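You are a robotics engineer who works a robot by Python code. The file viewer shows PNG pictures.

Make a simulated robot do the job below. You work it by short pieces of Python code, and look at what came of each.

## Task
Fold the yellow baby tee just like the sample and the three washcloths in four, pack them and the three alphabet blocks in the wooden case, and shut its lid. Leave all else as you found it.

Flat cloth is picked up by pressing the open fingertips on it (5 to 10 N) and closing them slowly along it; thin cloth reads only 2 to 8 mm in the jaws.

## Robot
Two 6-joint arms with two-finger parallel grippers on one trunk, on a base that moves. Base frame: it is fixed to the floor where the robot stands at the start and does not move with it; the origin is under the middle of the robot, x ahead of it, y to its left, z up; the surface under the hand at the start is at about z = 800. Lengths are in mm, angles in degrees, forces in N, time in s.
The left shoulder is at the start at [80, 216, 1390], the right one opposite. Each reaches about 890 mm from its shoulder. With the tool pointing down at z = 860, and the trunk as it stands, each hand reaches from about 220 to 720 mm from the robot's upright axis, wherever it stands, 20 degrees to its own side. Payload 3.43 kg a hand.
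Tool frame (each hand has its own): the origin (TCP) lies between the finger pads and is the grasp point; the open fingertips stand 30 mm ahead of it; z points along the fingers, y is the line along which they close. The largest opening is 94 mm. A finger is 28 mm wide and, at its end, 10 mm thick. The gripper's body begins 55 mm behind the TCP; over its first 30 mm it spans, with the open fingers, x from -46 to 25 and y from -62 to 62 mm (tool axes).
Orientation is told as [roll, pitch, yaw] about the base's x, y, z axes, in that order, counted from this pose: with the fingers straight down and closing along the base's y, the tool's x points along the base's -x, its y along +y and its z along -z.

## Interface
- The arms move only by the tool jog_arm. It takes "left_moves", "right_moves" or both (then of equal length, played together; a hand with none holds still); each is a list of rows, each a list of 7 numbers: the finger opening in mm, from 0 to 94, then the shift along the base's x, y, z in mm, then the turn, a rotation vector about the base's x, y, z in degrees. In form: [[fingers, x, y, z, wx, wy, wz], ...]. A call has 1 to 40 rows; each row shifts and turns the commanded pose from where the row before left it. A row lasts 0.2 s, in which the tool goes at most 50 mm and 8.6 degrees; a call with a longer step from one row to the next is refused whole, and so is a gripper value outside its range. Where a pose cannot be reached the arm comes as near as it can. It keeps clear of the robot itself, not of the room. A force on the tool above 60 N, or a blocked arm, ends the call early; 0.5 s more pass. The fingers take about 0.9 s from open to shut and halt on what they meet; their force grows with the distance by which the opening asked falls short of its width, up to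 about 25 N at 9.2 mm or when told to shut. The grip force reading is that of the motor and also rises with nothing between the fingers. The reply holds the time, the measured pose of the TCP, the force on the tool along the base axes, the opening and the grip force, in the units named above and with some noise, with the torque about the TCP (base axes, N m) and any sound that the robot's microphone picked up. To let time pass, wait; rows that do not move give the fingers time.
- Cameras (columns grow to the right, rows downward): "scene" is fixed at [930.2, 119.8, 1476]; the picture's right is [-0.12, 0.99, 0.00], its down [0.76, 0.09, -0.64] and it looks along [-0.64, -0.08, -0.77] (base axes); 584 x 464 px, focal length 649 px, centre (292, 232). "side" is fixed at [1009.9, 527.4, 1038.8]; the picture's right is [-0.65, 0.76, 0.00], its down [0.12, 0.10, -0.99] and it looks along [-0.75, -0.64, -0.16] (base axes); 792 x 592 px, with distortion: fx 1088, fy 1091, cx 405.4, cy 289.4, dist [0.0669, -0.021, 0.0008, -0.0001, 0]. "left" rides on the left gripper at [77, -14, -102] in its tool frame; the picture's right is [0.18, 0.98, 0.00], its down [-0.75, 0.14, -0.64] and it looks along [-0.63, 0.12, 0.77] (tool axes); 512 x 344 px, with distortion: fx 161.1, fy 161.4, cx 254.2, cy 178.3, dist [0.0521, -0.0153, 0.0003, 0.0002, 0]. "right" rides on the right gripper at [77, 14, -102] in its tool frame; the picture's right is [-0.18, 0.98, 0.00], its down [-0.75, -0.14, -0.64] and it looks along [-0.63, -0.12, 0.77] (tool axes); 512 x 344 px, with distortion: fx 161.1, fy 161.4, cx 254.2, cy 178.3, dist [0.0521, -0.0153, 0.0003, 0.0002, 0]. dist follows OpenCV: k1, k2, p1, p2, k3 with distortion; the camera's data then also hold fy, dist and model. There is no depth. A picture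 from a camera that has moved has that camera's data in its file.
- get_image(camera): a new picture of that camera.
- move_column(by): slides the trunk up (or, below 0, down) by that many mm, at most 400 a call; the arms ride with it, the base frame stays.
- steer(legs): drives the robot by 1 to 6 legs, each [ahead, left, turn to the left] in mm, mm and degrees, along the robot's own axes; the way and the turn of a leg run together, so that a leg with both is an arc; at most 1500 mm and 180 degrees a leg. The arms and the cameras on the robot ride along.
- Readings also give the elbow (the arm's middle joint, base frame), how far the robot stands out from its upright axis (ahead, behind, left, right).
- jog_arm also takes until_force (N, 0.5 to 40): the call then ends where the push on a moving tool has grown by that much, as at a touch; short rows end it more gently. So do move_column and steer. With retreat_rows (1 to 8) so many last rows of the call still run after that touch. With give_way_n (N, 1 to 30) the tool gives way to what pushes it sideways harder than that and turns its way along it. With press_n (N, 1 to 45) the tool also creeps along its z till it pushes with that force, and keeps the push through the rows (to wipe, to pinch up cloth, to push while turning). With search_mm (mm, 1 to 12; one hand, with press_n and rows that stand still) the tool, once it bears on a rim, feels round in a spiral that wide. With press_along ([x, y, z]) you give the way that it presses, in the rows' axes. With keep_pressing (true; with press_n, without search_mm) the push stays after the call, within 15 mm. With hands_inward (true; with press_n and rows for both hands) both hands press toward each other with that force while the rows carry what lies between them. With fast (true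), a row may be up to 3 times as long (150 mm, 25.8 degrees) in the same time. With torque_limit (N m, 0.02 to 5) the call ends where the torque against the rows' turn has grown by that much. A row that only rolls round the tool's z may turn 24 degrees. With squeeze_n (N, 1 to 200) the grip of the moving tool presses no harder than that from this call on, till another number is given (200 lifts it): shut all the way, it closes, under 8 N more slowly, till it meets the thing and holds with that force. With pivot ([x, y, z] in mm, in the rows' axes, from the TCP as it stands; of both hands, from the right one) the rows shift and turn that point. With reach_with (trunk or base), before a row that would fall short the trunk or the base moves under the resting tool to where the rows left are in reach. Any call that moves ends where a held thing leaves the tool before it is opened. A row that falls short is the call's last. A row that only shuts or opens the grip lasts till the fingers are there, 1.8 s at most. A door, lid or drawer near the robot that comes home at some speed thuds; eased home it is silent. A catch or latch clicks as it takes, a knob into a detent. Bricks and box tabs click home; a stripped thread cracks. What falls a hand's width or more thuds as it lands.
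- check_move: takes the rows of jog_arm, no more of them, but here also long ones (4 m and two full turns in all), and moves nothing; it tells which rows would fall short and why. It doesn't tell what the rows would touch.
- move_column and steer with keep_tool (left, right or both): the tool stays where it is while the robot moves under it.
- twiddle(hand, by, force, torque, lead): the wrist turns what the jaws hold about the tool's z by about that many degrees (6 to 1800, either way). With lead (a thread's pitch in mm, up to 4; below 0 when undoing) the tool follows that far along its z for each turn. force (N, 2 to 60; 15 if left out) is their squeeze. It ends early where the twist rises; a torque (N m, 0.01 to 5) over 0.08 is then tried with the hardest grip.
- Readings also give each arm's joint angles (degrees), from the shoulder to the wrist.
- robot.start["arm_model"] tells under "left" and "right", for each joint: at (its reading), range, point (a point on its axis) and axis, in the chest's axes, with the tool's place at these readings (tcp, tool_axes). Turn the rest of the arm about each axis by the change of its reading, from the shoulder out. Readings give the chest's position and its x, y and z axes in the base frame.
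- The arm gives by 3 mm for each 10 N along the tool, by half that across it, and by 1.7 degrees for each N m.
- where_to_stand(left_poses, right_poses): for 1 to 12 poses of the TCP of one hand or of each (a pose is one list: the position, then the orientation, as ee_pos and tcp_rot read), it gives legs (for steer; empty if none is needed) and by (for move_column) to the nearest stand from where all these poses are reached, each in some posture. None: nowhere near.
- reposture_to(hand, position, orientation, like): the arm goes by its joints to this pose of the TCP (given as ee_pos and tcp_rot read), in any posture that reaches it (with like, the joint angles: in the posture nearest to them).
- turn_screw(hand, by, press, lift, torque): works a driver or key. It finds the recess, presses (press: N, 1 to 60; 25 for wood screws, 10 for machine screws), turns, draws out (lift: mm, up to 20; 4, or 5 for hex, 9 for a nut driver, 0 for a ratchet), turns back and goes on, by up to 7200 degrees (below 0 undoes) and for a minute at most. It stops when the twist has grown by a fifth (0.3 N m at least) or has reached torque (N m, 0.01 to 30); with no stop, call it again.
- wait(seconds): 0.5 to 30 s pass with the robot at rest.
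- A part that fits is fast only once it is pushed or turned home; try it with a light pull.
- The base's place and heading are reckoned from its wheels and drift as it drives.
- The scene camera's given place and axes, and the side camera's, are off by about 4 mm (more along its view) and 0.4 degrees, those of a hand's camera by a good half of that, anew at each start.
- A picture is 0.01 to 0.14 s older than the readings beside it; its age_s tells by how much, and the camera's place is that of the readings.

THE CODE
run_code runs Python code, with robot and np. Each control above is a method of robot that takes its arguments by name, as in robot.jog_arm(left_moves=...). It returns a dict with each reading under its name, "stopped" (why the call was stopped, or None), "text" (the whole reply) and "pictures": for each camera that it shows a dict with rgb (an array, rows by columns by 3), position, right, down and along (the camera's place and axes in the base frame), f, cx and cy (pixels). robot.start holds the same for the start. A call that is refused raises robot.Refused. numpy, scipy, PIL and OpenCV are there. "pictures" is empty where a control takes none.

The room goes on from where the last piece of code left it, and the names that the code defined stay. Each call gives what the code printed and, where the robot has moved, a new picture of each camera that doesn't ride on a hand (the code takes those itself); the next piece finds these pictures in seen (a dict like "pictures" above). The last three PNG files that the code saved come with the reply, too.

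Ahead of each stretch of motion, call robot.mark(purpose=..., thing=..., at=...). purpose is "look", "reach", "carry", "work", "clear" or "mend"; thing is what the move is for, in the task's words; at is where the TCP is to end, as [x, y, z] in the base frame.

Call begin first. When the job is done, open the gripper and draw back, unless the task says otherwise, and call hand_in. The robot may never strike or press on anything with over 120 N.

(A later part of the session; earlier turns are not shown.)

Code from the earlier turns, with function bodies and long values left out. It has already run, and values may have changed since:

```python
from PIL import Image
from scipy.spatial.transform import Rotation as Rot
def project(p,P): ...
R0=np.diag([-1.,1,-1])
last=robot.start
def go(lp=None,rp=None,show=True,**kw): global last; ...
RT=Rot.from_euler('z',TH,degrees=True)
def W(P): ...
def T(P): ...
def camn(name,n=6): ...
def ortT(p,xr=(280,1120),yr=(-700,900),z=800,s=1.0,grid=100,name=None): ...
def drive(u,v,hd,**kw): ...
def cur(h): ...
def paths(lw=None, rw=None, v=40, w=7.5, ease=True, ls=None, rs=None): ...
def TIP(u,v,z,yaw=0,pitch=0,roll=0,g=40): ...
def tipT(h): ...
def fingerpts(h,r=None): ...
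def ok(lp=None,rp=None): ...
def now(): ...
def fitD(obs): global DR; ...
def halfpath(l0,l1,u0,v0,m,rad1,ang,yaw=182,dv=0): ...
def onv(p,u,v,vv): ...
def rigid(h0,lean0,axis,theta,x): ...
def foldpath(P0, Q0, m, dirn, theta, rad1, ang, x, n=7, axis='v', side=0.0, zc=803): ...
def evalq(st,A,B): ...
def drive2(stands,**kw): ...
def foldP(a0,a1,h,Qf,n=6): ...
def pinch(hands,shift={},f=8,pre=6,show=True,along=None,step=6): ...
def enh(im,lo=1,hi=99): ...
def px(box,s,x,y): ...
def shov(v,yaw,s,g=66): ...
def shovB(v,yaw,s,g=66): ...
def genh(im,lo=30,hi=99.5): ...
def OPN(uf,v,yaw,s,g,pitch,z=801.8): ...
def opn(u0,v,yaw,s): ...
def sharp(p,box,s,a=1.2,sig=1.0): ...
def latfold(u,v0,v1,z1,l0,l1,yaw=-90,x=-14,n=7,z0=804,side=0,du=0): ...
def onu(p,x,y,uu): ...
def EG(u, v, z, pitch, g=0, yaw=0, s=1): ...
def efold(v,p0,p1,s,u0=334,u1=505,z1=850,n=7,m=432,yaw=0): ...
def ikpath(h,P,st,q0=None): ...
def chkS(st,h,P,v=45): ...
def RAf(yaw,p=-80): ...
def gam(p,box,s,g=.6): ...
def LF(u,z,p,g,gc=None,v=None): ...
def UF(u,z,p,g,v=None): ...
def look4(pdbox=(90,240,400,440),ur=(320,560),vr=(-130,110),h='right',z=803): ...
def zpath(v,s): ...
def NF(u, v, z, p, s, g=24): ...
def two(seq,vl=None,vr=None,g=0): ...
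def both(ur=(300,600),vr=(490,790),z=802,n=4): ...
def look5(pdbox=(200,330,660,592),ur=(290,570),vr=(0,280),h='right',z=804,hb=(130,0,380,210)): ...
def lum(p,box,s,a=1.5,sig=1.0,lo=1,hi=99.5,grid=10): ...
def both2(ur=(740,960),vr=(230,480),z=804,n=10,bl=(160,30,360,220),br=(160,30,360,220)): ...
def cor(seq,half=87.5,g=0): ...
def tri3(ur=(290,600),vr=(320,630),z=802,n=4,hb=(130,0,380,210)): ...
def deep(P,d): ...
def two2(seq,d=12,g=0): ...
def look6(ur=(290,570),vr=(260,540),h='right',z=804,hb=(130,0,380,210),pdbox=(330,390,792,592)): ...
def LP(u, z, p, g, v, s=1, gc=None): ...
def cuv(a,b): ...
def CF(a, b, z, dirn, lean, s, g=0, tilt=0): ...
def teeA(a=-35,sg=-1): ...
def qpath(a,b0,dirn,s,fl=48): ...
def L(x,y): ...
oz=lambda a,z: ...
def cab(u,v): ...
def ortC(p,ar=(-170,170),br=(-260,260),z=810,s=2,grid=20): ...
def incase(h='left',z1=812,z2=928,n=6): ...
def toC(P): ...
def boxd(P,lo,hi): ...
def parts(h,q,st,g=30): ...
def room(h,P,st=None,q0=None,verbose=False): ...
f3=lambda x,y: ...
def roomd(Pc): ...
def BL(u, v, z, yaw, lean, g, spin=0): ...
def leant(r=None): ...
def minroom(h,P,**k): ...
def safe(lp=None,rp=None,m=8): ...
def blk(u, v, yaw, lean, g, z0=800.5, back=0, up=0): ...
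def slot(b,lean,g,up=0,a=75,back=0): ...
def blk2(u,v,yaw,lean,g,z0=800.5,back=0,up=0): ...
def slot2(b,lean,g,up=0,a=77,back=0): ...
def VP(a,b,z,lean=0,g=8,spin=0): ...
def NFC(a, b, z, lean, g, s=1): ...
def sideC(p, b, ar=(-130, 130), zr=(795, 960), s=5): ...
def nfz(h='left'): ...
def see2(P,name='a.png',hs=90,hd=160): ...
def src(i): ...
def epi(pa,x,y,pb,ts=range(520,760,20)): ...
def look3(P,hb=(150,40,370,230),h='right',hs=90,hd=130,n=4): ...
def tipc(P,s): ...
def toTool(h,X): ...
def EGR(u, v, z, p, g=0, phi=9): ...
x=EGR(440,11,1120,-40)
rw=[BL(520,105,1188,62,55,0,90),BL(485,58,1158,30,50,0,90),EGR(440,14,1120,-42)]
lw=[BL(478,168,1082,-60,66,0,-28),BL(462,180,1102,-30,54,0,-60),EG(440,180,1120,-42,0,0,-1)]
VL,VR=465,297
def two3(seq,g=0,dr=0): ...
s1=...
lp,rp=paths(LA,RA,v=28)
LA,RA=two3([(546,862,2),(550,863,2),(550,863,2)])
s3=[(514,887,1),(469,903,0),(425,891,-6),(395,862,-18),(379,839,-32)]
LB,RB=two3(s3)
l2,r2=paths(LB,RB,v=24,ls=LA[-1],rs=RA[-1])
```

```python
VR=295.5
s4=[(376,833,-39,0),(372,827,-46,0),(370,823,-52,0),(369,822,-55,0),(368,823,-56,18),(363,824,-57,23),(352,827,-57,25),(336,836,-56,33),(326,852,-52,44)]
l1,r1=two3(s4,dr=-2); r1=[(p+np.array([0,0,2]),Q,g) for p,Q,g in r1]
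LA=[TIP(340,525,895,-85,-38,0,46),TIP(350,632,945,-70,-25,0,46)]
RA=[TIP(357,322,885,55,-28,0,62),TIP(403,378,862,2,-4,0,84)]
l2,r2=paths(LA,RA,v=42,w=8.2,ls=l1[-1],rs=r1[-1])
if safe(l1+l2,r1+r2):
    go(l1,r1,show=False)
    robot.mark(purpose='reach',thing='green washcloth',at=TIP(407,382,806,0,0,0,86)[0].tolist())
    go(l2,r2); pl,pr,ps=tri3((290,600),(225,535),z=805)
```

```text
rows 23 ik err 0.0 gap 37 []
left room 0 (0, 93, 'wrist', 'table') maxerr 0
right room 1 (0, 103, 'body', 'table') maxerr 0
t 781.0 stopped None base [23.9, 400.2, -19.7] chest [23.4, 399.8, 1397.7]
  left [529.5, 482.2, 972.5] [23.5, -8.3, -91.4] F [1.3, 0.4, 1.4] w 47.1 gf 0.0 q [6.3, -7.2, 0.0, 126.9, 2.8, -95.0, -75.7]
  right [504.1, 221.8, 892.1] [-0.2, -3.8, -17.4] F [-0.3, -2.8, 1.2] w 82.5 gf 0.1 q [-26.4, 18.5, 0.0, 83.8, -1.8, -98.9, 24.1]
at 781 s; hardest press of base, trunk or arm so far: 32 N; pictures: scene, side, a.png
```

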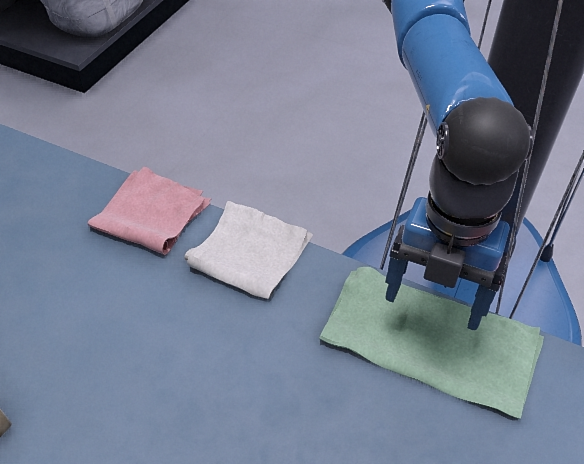

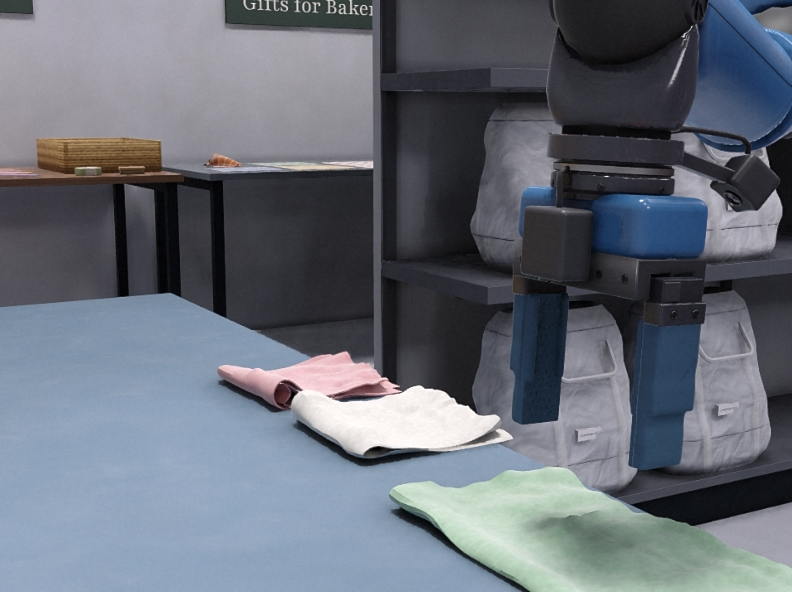

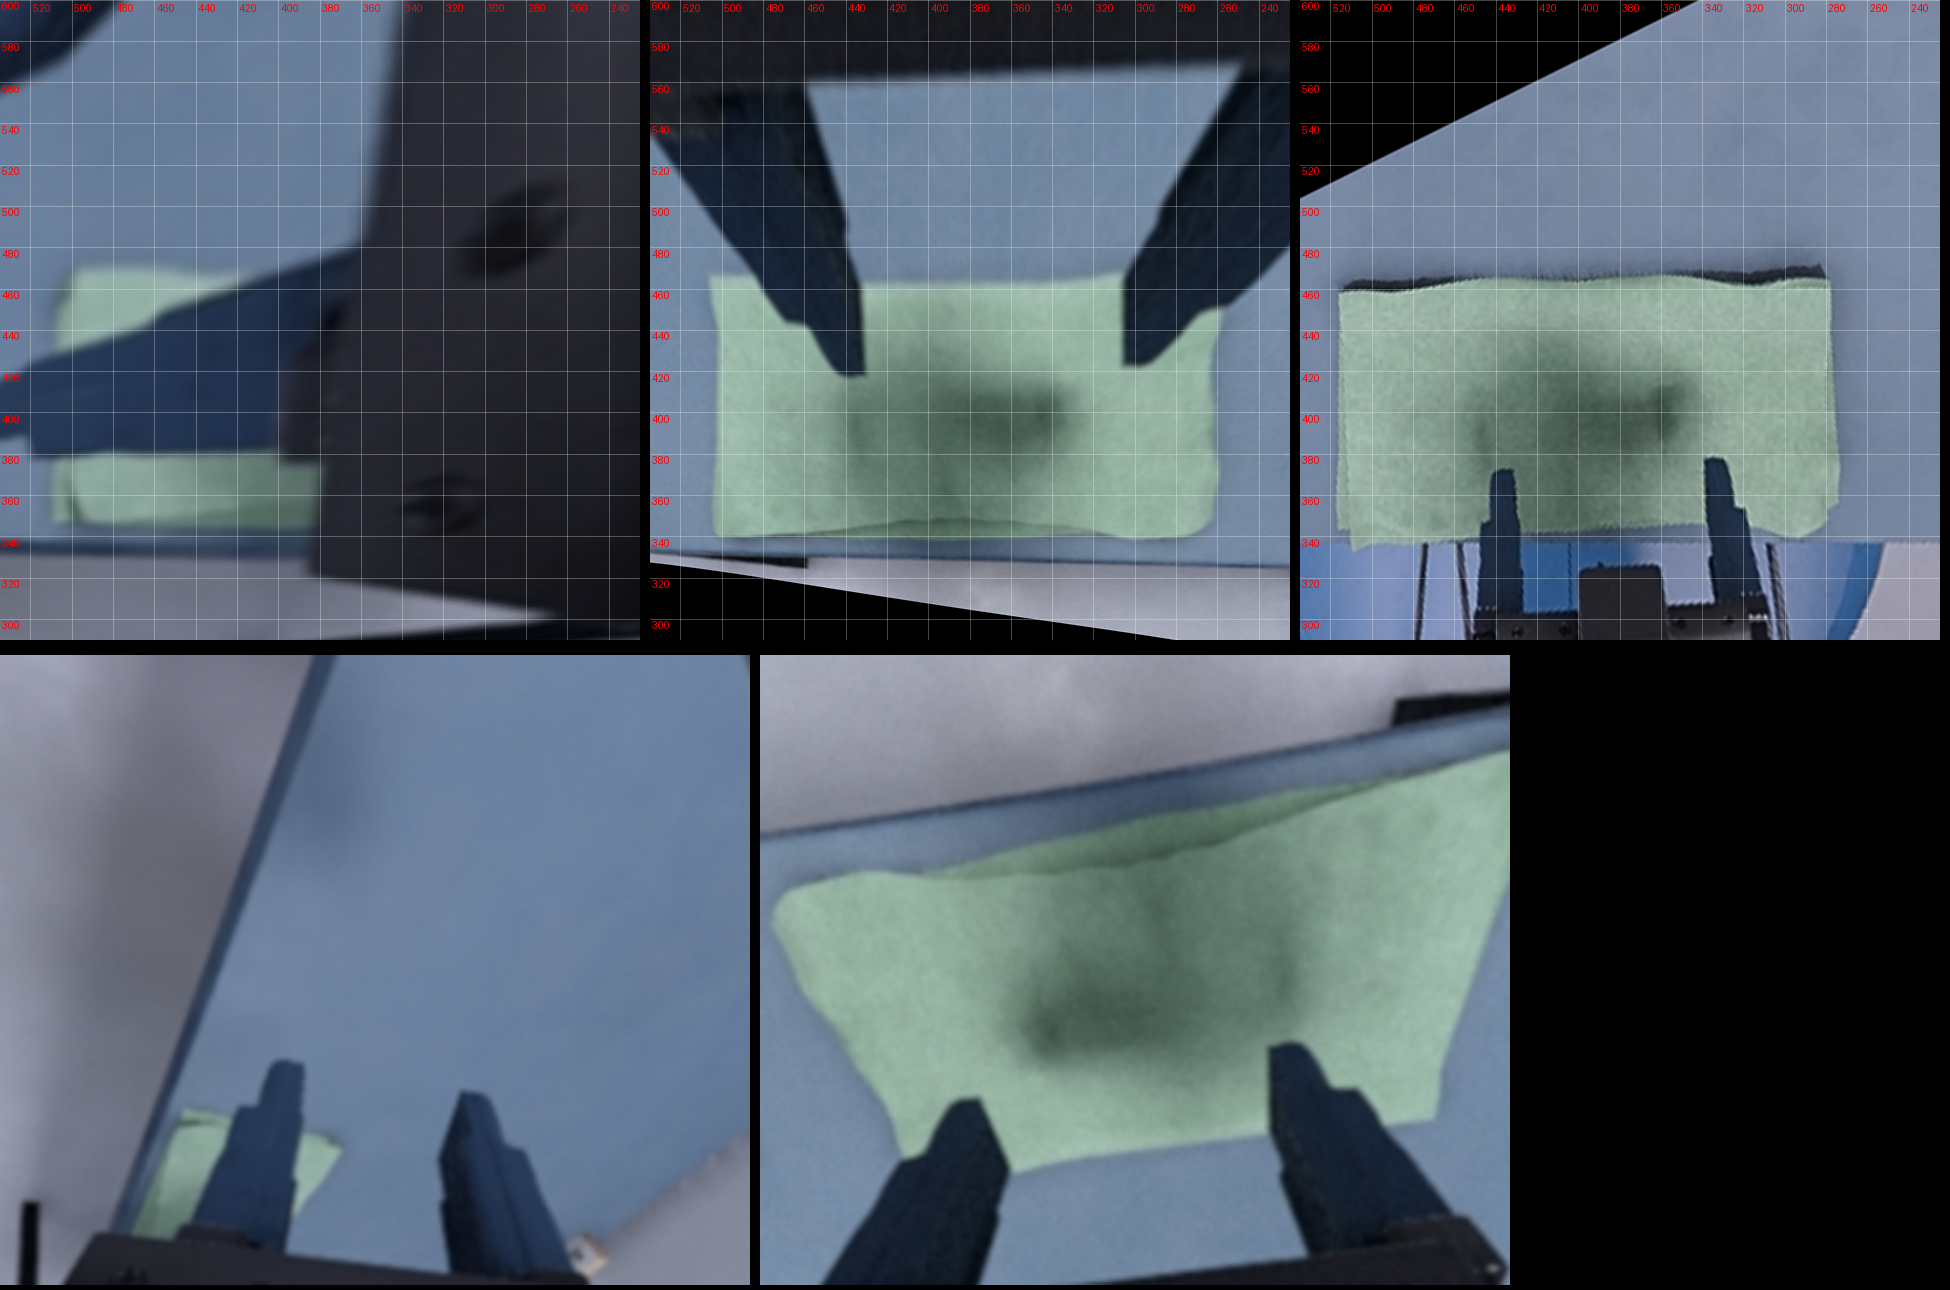

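```python
RA=[TIP(404,382,830,0,0,0,86),TIP(404,382,807,0,0,0,86)]
_,r1=paths(None,RA,v=24)
RB=[TIP(u,v,807,y,0,0,86) for u,v,y in[(428,375,16),(448,364,42),(455,347,66),(450,330,85),(434,323,91)]]
_,r2=paths(None,RB,v=20,w=6.5,rs=RA[-1])
r2=[RA[-1]]*3+r2
if safe(None,r1+r2):
    go(None,r1,show=False)
    robot.mark(purpose='work',thing='green washcloth',at=RB[-1][0].tolist())
    go(None,r2,press_n=8); print(tipT('right')); pl,pr,ps=tri3((290,600),(170,480),z=805)
```

```text
rows 23 ik err 0.0 gap 163 []
right room 3 (0, 91, 'body', 'table') maxerr 0
t 786.4 stopped None base [23.9, 400.2, -19.7] chest [22.7, 400.0, 1397.7]
  left [528.4, 482.3, 972.1] [23.7, -8.3, -91.4] F [1.8, 0.0, 1.2] w 47.1 gf 0.2 q [6.2, -7.5, 0.0, 127.0, 2.7, -94.7, -75.6]
  right [518.4, 158.6, 831.7] [-0.1, -0.3, 71.2] F [1.7, 1.6, 7.3] w 85.5 gf 0.0 q [-18.1, 22.8, 0.0, 66.4, 0.3, -89.0, -72.6]
[435.8 322.7 801.7]
at 787 s; hardest press of base, trunk or arm so far: 32 N; pictures: scene, side, a.png
```

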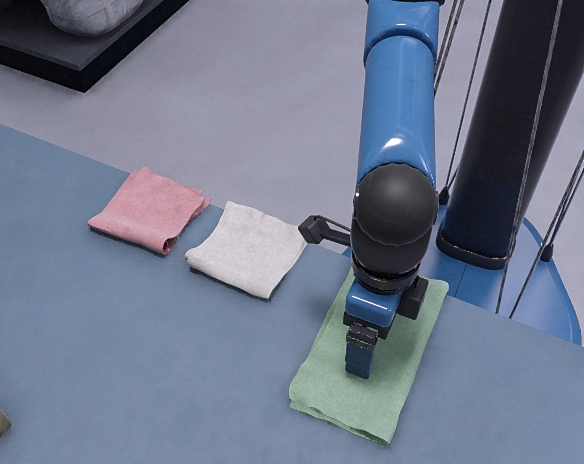

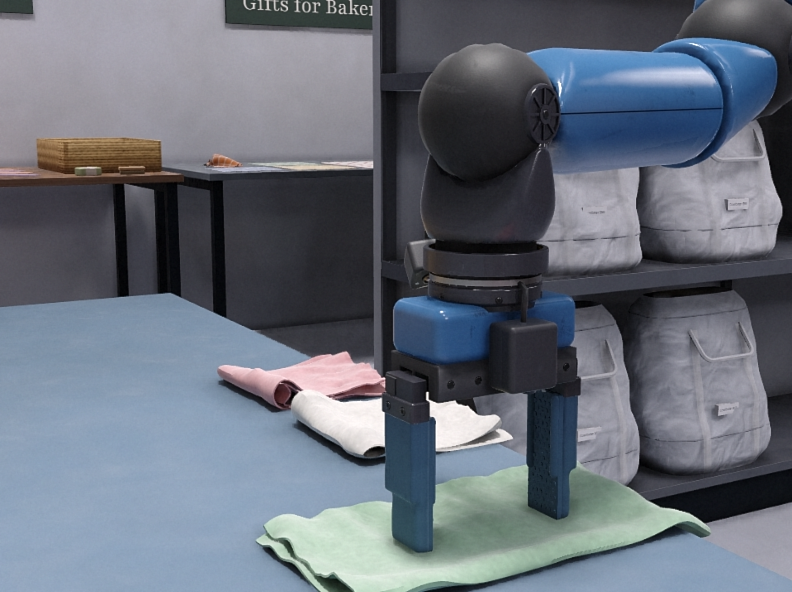

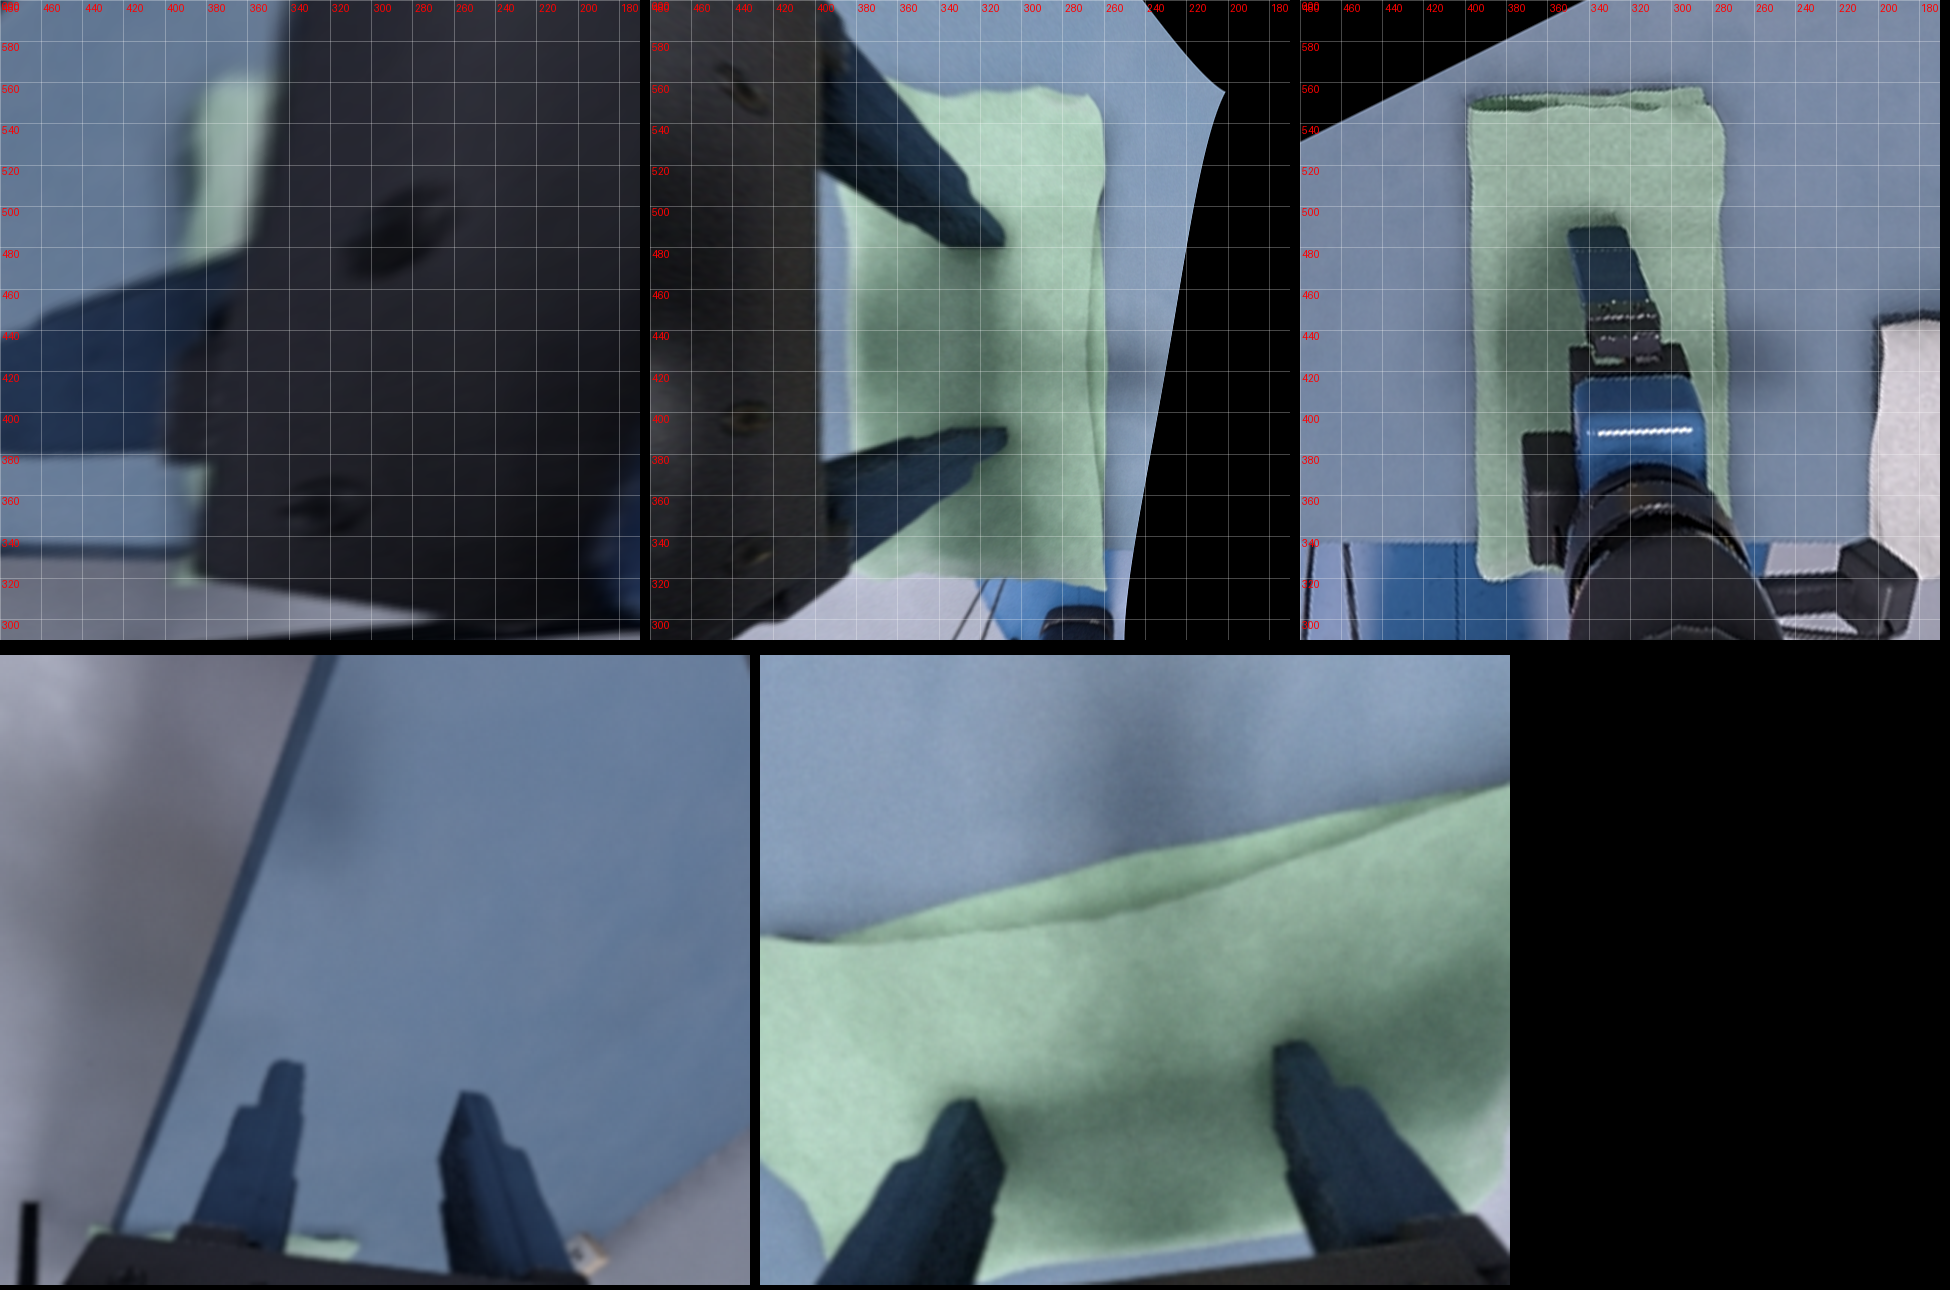

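```python
p0,Q0,g0=cur('right'); d=W(np.array([-5.,0,0]))
go(None,[(p0+d*.6,Q0,g0),(p0+d,Q0,g0),(p0+d,Q0,g0)],press_n=8,show=False); print(tipT('right'))
V0=316
RA=[TIP(431,322,832,90,-2,0,84),EG(372,V0,876,-34,70,0,1),EG(298,V0,860,-66,58,0,1),EG(286,V0,820,-79,56,0,1),EG(296,V0,804,-82,56,0,1)]
_,rp=paths(None,RA,v=40,w=8.2)
if safe(None,rp):
    robot.mark(purpose='reach',thing='green washcloth',at=EG(333,V0,804,-82,0,0,1)[0].tolist())
    go(None,rp); pr=camn('right',8); ps=camn('scene',4); pd=camn('side',4)
    im=Image.new('RGB',(2000,1100)); im.paste(gam(pr,(180,0,330,220),5,.8),(0,0)); im.paste(ortT(ps,(290,590),(205,445),z=804,s=2.5,grid=20),(750,0)); im.paste(sharp(pd,(540,420,752,562),3,.5),(1360,0)); im.save('a.png')
```

```text
[431.  322.8 801.7]
rows 12 ik err 0.0 gap 207 []
right room 0 (0, 110, 'body', 'table') maxerr 0
t 791.1 stopped None base [23.9, 400.2, -19.7] chest [23.1, 399.5, 1397.7]
  left [528.6, 482.0, 971.9] [23.6, -8.3, -91.4] F [2.9, -0.7, 0.7] w 47.1 gf 0.1 q [6.2, -7.5, 0.0, 127.0, 2.7, -94.7, -75.6]
  right [354.6, 209.9, 804.6] [-81.9, 0.2, 70.7] F [0.6, 3.1, 4.4] w 55.5 gf 0.0 q [-57.7, -17.0, 0.0, 73.3, -102.0, -58.6, 34.5]
at 791 s; hardest press of base, trunk or arm so far: 32 N; pictures: scene, side, a.png
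```

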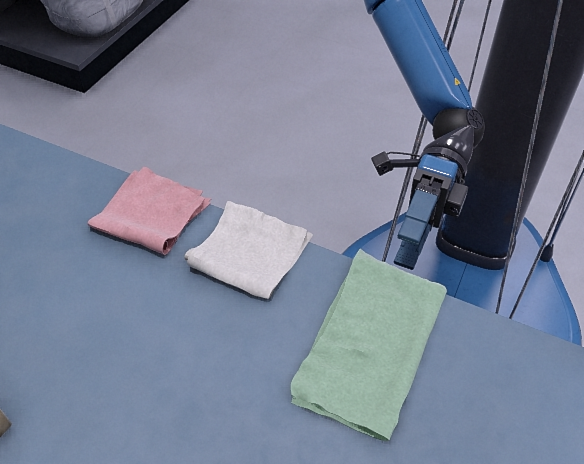

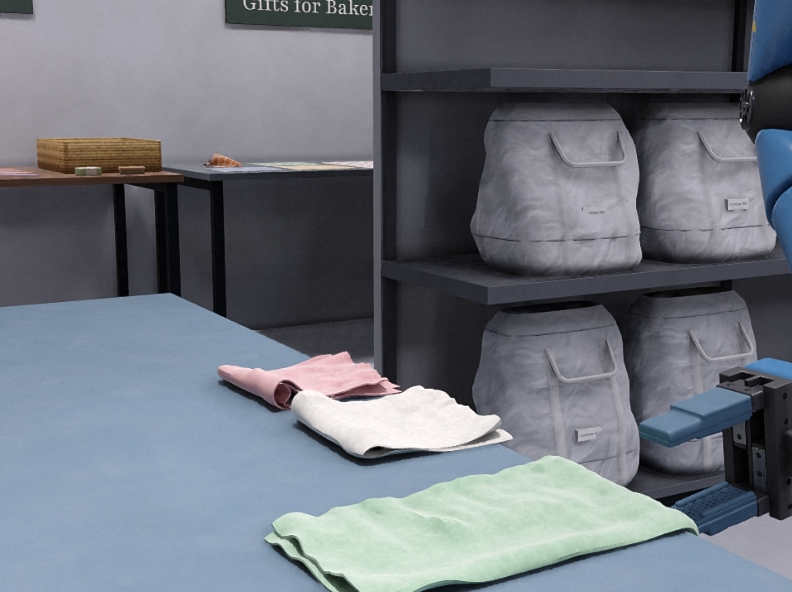

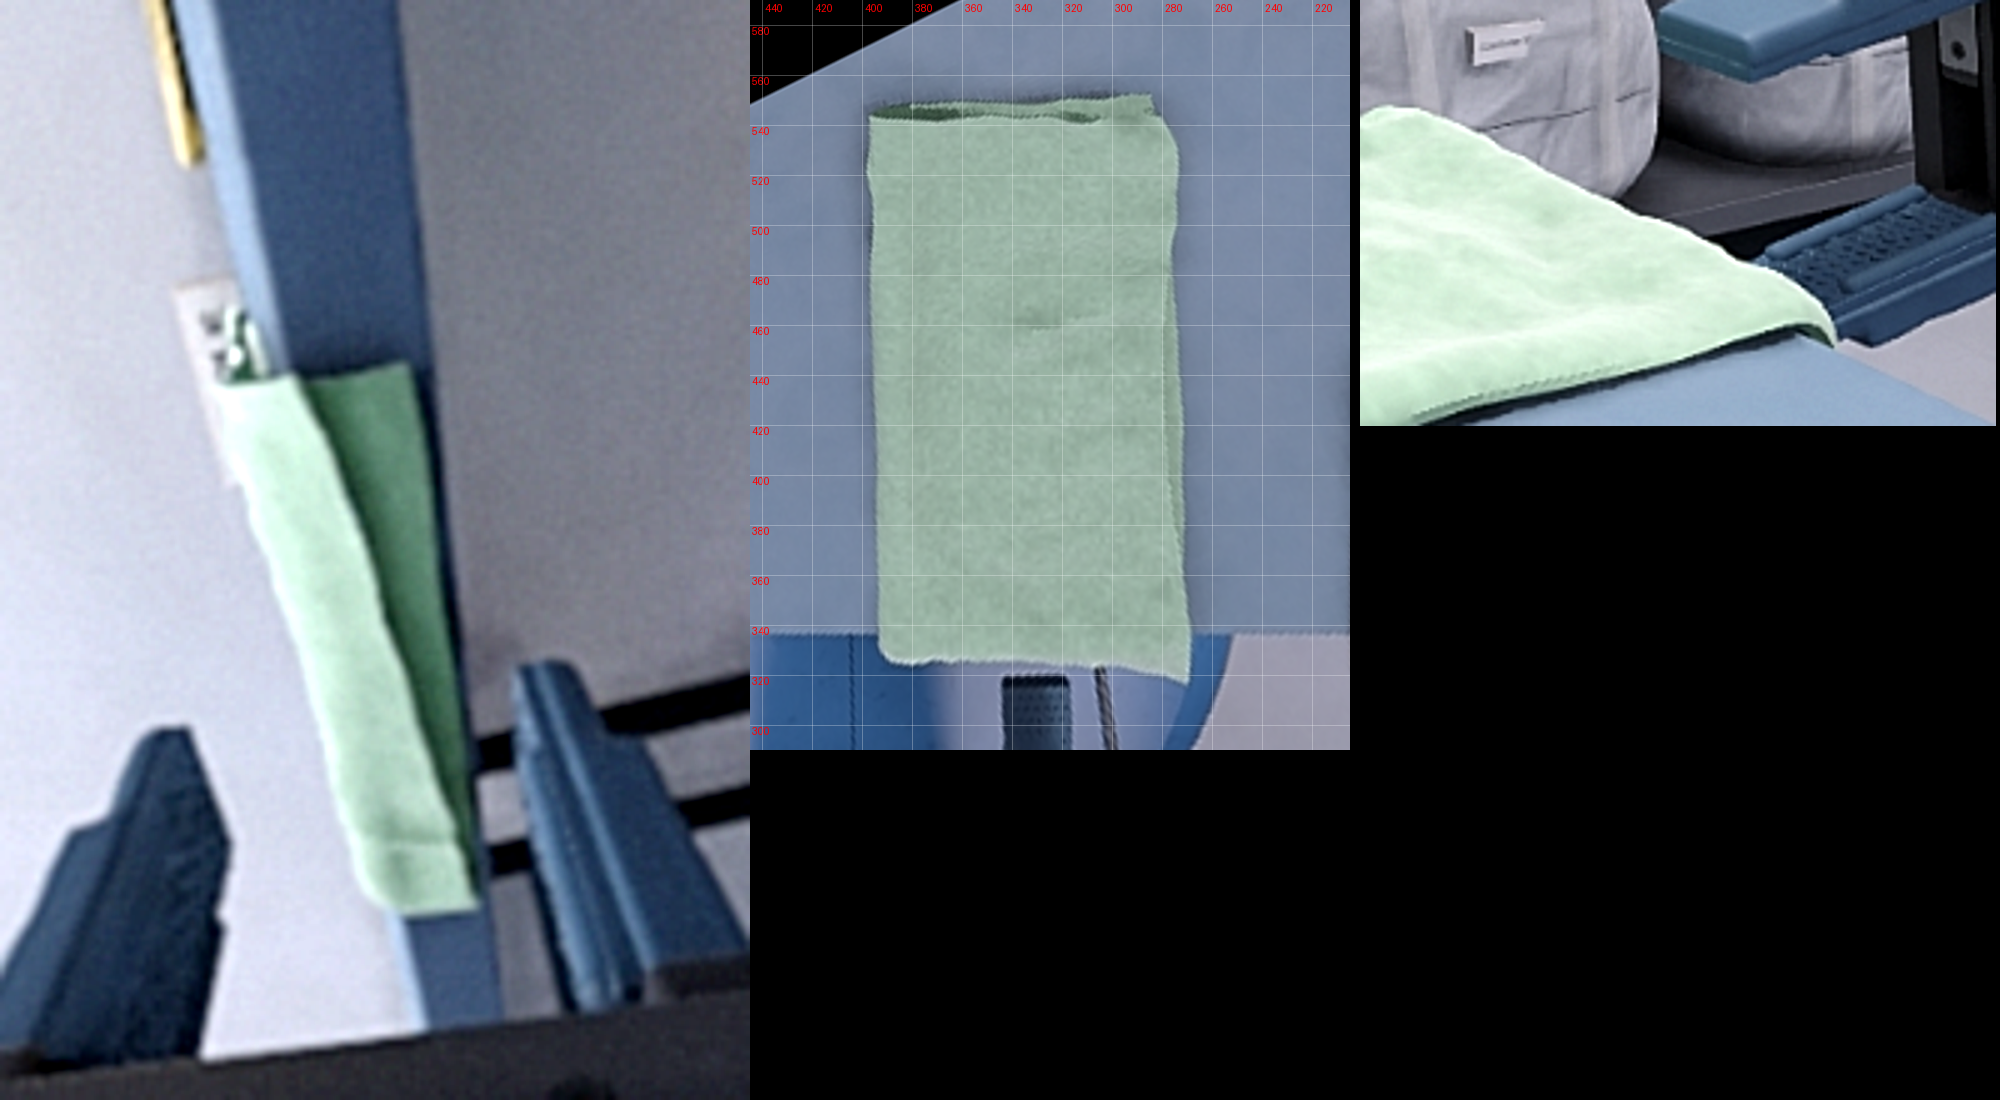

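```python
print('bottom corner',onv(pr,262,72.5,259),'fold corner',onv(pr,275.5,181,381),'top corner',onv(pr,239.5,75,259))
for vv in(302,316,330):
    for u_,z_ in[(336,800.5),(336,772.5),(330,790),(325,785),(320,795),(328,783)]:
        print(vv,(u_,z_),np.round(project(pr,W([[u_,vv,z_]]))[0],1))
print(np.round(T(np.vstack(fingerpts('right')))))
gam(pr,(215,55,315,195),9,.8).save('a.png')
```

```text
bottom corner [306.2 259.  781.4] fold corner [318.3 381.  779.8] top corner [321.4 259.  797.9]
302 (336, 800.5) [245.9 120.8]
302 (336, 772.5) [271.1 114.7]
302 (330, 790) [256.1 120.5]
302 (325, 785) [261.6 121. ]
302 (320, 795) [252.8 125.1]
302 (328, 783) [263.  119.6]
316 (336, 800.5) [248.5 133. ]
316 (336, 772.5) [272.5 127.2]
316 (330, 790) [258.3 133. ]
316 (325, 785) [263.6 133.8]
316 (320, 795) [255.3 137.9]
316 (328, 783) [264.8 132.2]
330 (336, 800.5) [250.9 144. ]
330 (336, 772.5) [273.8 138.5]
330 (330, 790) [260.3 144.2]
330 (325, 785) [265.3 145.2]
330 (320, 795) [257.5 149.3]
330 (328, 783) [266.5 143.6]
[[290. 302. 773.]
 [289. 302. 763.]
 [289. 330. 763.]
 [290. 330. 773.]
 [298. 302. 828.]
 [299. 302. 838.]
 [299. 330. 838.]
 [298. 330. 828.]]
at 791 s; hardest press of base, trunk or arm so far: 32 N; pictures: a.png
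```

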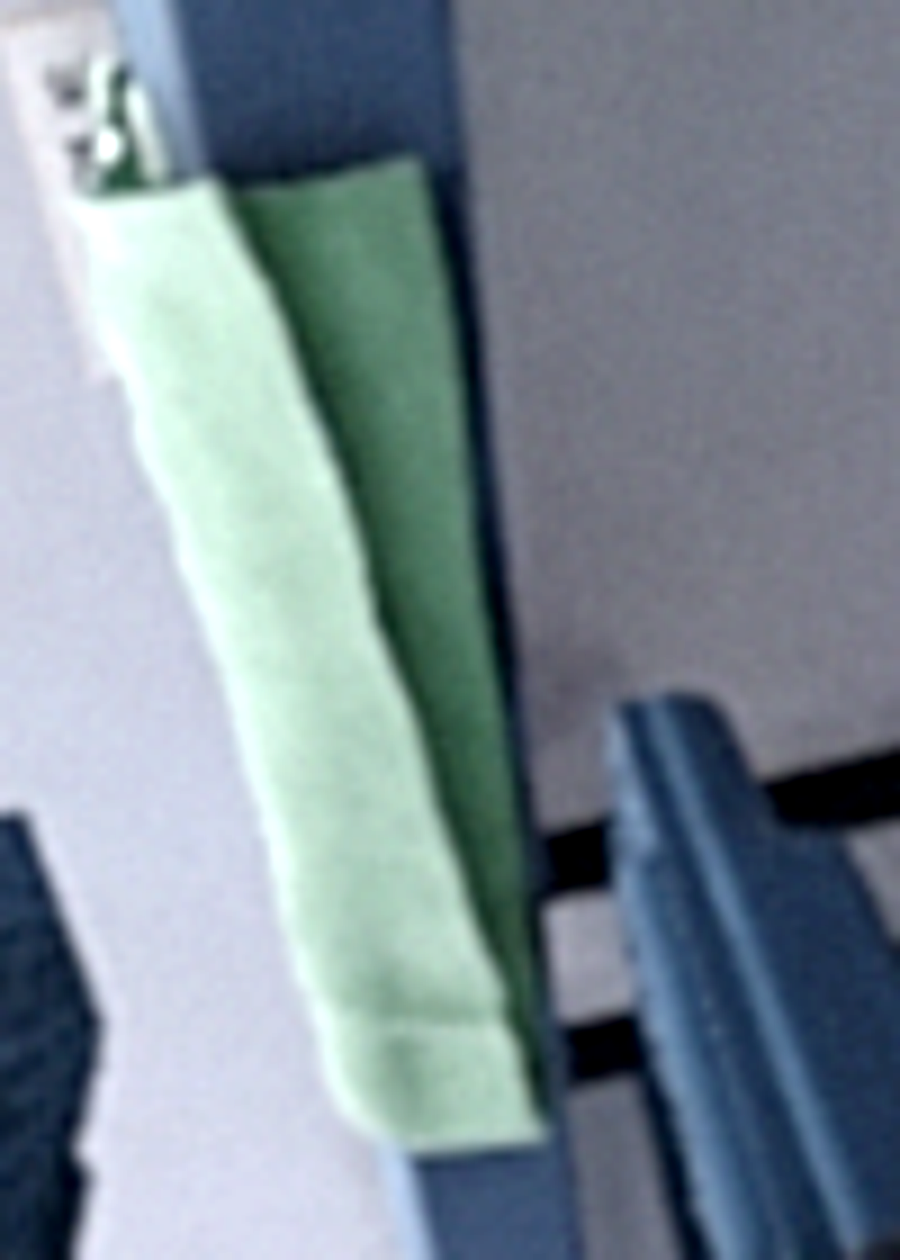

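```python
rp=[LP(u,z,-82,g,V0) for u,z,g in[(304,770,54),(320,770,50),(331,770,48),(333,772,46),(332.5,778,44),(327,785,40),(322,793,36),(320,800,32),(320,802,30)]]
if ok(None,rp):
    go(None,rp); pr=camn('right',8); ps=camn('scene',4); pd=camn('side',4)
    im=Image.new('RGB',(2000,1100)); im.paste(gam(pr,(180,0,330,220),5,.8),(0,0)); im.paste(ortT(ps,(270,420),(255,405),z=804,s=4,grid=20),(750,0)); im.paste(sharp(pd,(540,420,752,562),3,.5),(1360,0)); im.save('a.png')
```

```text
rows 9 ik err 0.0 gap 253 []
t 793.1 stopped None base [23.9, 400.2, -19.7] chest [24.0, 399.4, 1397.7]
  left [529.3, 482.0, 971.5] [23.6, -8.3, -91.4] F [1.5, 0.1, 1.7] w 47.1 gf 0.0 q [6.2, -7.5, 0.0, 126.9, 2.7, -94.7, -75.6]
  right [380.3, 201.4, 817.2] [-82.0, 0.2, 70.6] F [1.9, 1.2, 5.0] w 31.8 gf 0.0 q [-51.0, -16.1, 0.0, 75.6, -104.4, -52.6, 32.4]
at 793 s; hardest press of base, trunk or arm so far: 32 N; pictures: scene, side, a.png
```

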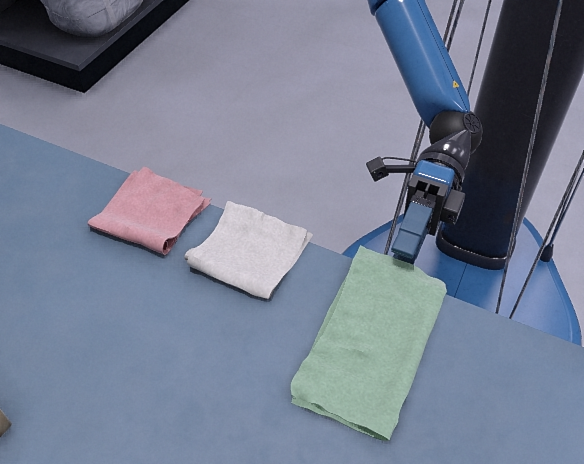

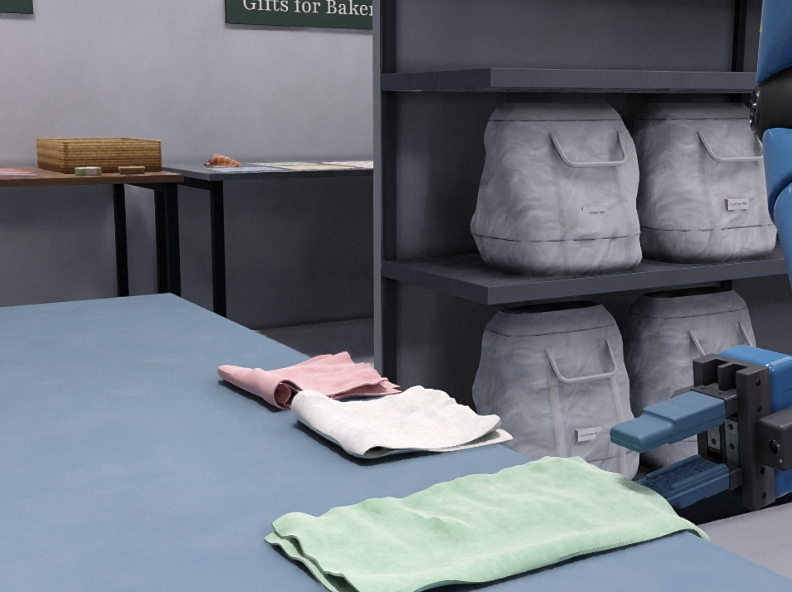

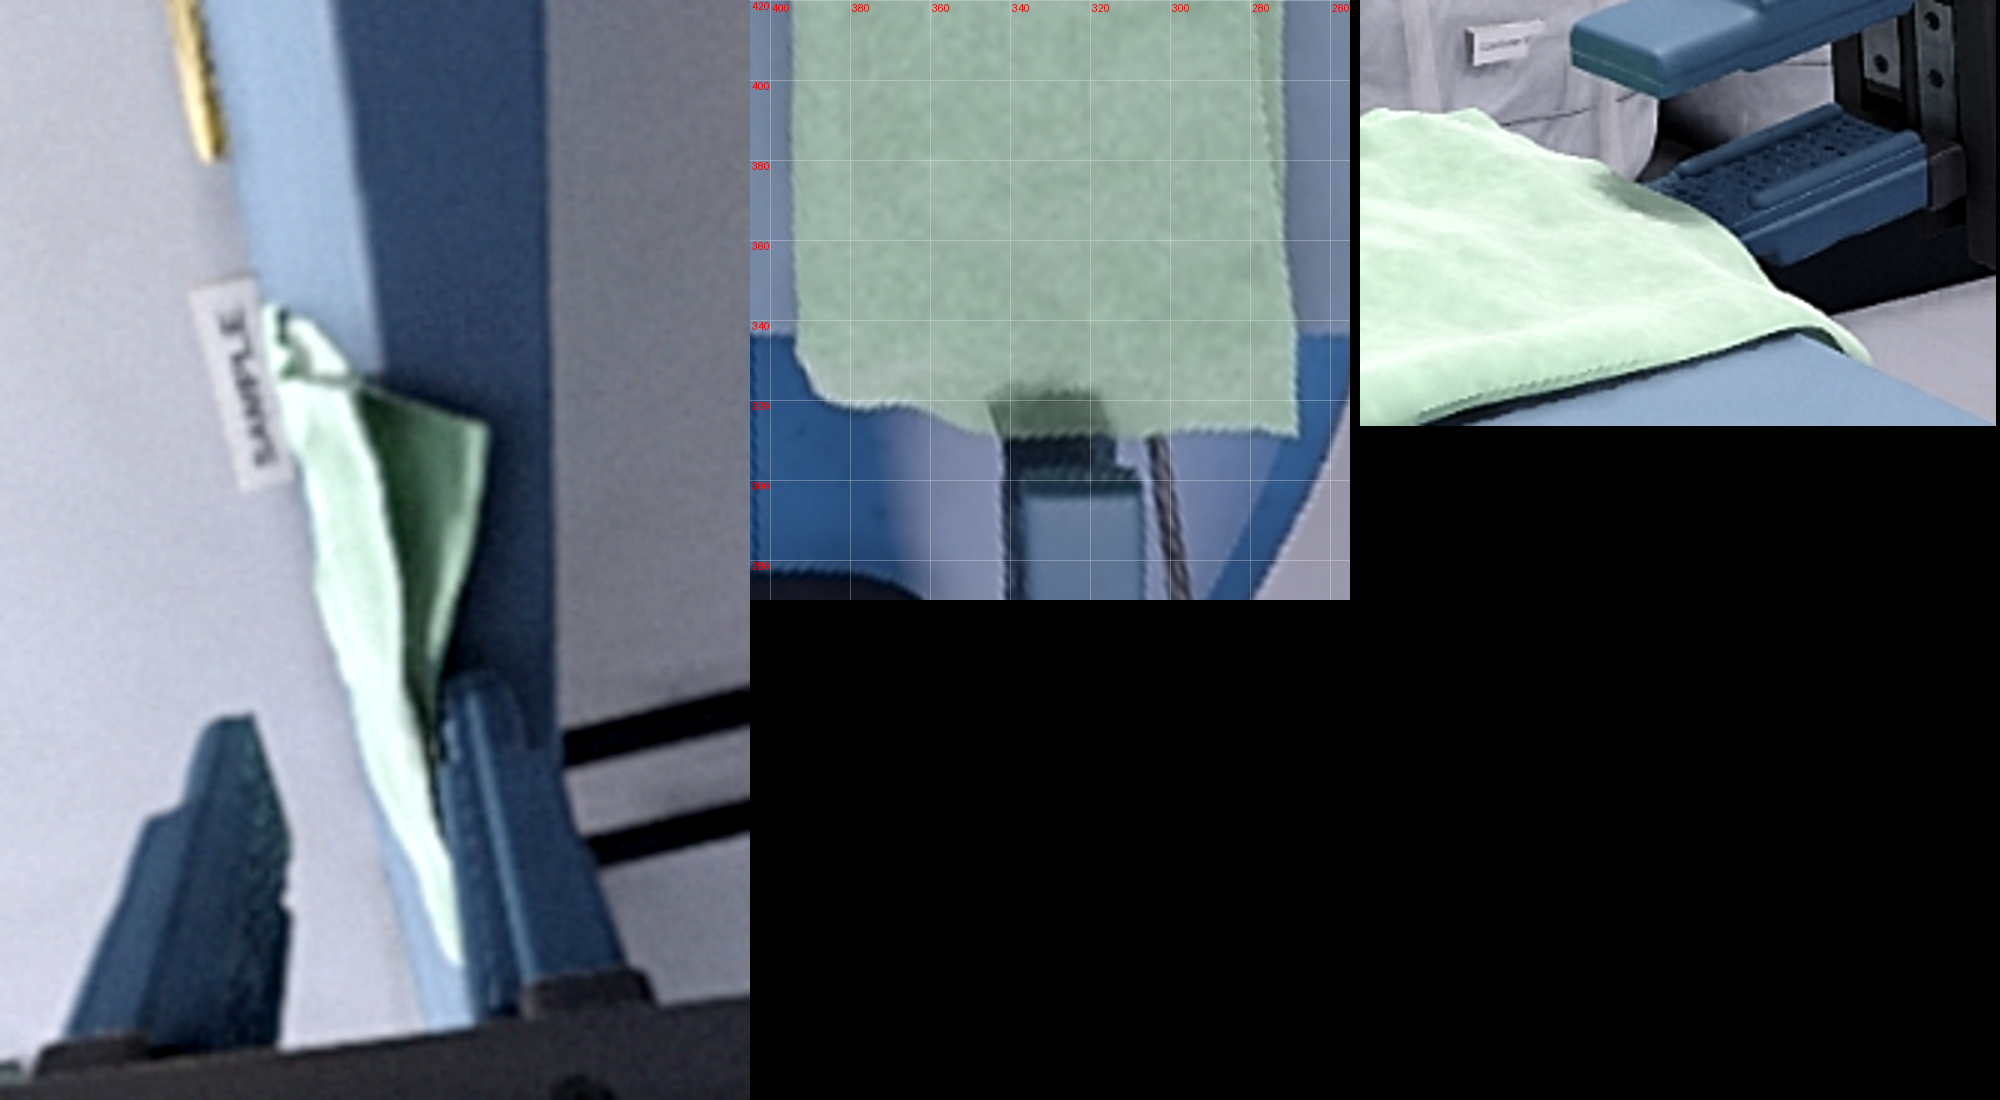

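```python
rp=[LP(u,z,-82,g,V0) for u,z,g in[(325,802,26),(330,802,20),(331,802.5,12),(331,803,4)]]+[EG(331.3,V0,805,-82,0,0,1)]*2
if ok(None,rp):
    go(None,rp,squeeze_n=14)
    if 3<last['right_grip_width']<6:
        RA=[EG(u,V0,z,p,0,0,1) for u,z,p in[(334,832,-74),(336,900,-50),(320,980,-34),(297,1034,-32)]]
        _,rp=paths(None,RA,v=32)
        if safe(None,rp):
            robot.mark(purpose='work',thing='green washcloth',at=rp[-1][0].tolist())
            go(None,rp); ps,pd,pr=look3([305,V0,925],hs=112,hd=200)
    else: gam(camn('right',6),(180,0,330,220),5,.8).save('a.png')
```

```text
rows 6 ik err 0.0 gap 253 []
t 795.5 stopped None base [23.9, 400.2, -19.7] chest [23.3, 399.7, 1397.7]
  left [528.8, 482.1, 971.8] [23.6, -8.3, -91.4] F [1.3, 0.5, 1.1] w 47.1 gf 0.0 q [6.2, -7.5, 0.0, 127.0, 2.7, -94.7, -75.6]
  right [388.5, 198.3, 805.4] [-82.2, 0.2, 70.6] F [1.7, 0.9, 4.3] w 2.7 gf 15.7 q [-48.9, -13.9, 0.0, 71.0, -107.8, -51.6, 36.1]
at 796 s; hardest press of base, trunk or arm so far: 32 N; pictures: scene, side, a.png
```

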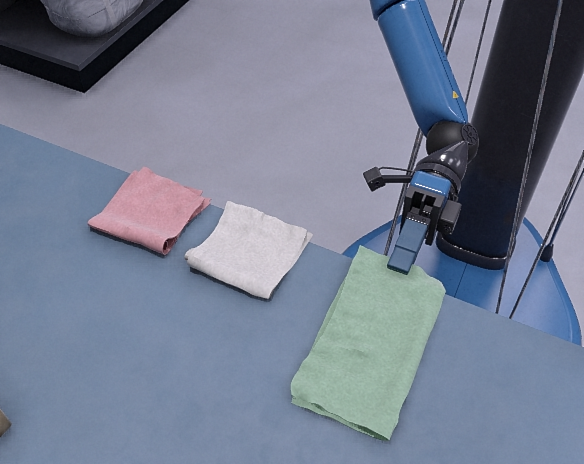

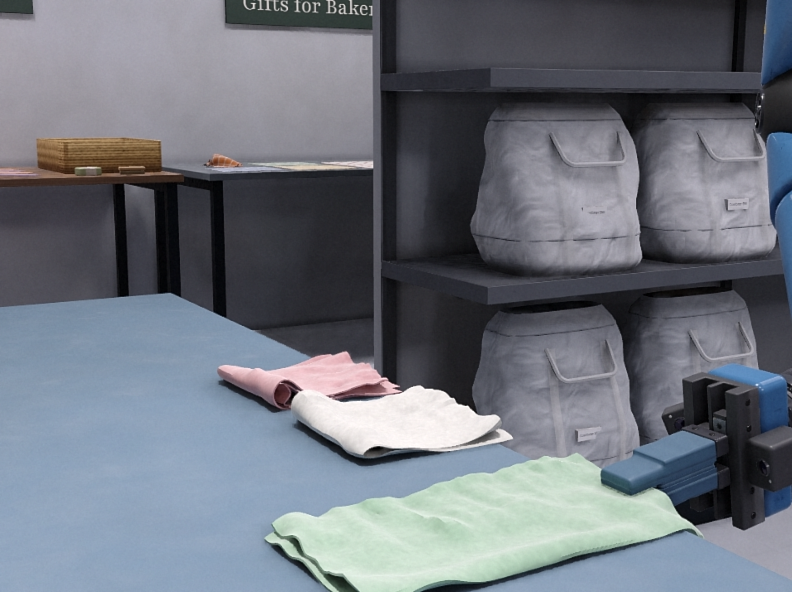

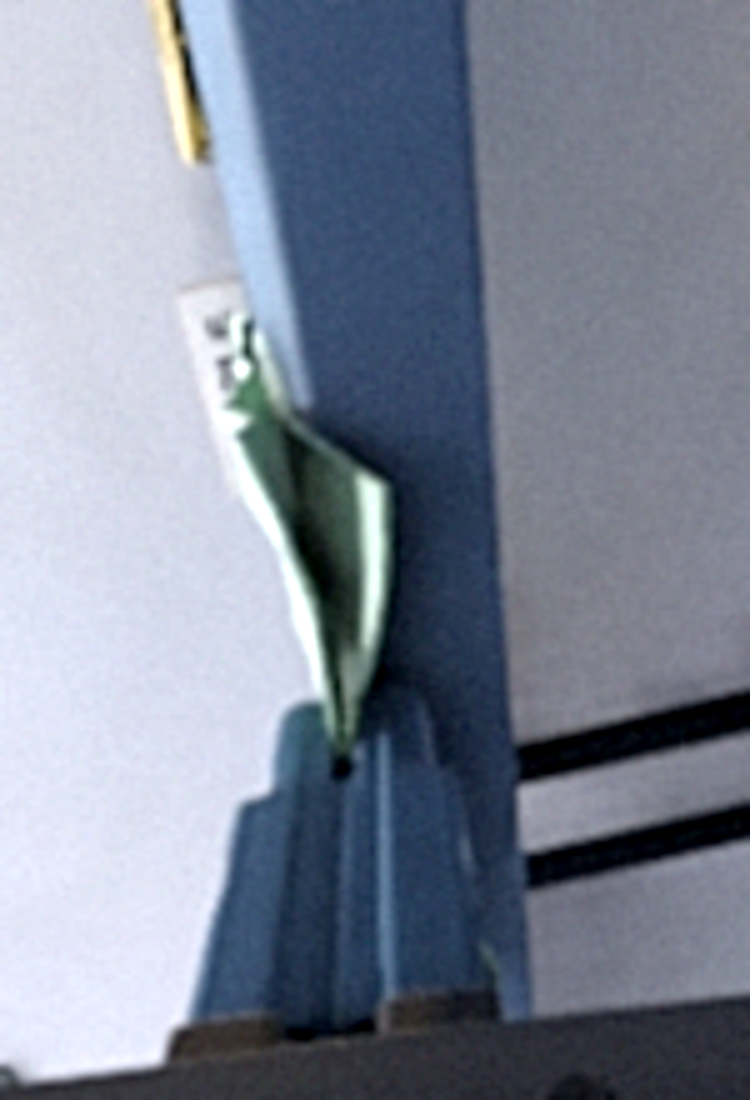

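```python
now()
import inspect
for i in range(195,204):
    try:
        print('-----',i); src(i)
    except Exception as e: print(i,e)
```

```text
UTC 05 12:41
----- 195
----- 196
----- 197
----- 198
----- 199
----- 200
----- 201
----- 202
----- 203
at 796 s; hardest press of base, trunk or arm so far: 32 N; pictures: none, as the robot has not moved
```

```python
V0=316
print(tipT('right'),tipT('left'),last['right_gripper_opening'] if 'right_gripper_opening' in last else [k for k in last.keys()])
pl,pr,ps=tri3((290,600),(170,480))
camn('scene',3); Image.fromarray(ps['rgb']).resize((1168,928),Image.BICUBIC).save('b.png')
```

```text
[331.3 316.  805. ] [350. 632. 945.] ['stopped', 'text', 't', 'left_ee_pos', 'left_tcp_rot', 'left_wrist_force', 'left_mean force', 'left_moment', 'left_grip_width', 'left_gripper_force', 'left_joint angles', 'left_elbow', 'right_ee_pos', 'right_tcp_rot', 'right_wrist_force', 'right_mean force', 'right_moment', 'right_grip_width', 'right_gripper_force', 'right_joint angles', 'right_elbow', "right joints allow a turn about the tool's z of", 'trunk travel left (down, up)', 'robot x, y, heading', 'stands out', 'chest position', 'chest axes', 'hardest press of base, trunk or arm so far', 'stops so far', 'pictures']
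at 796 s; hardest press of base, trunk or arm so far: 32 N; pictures: a.png, b.png
```

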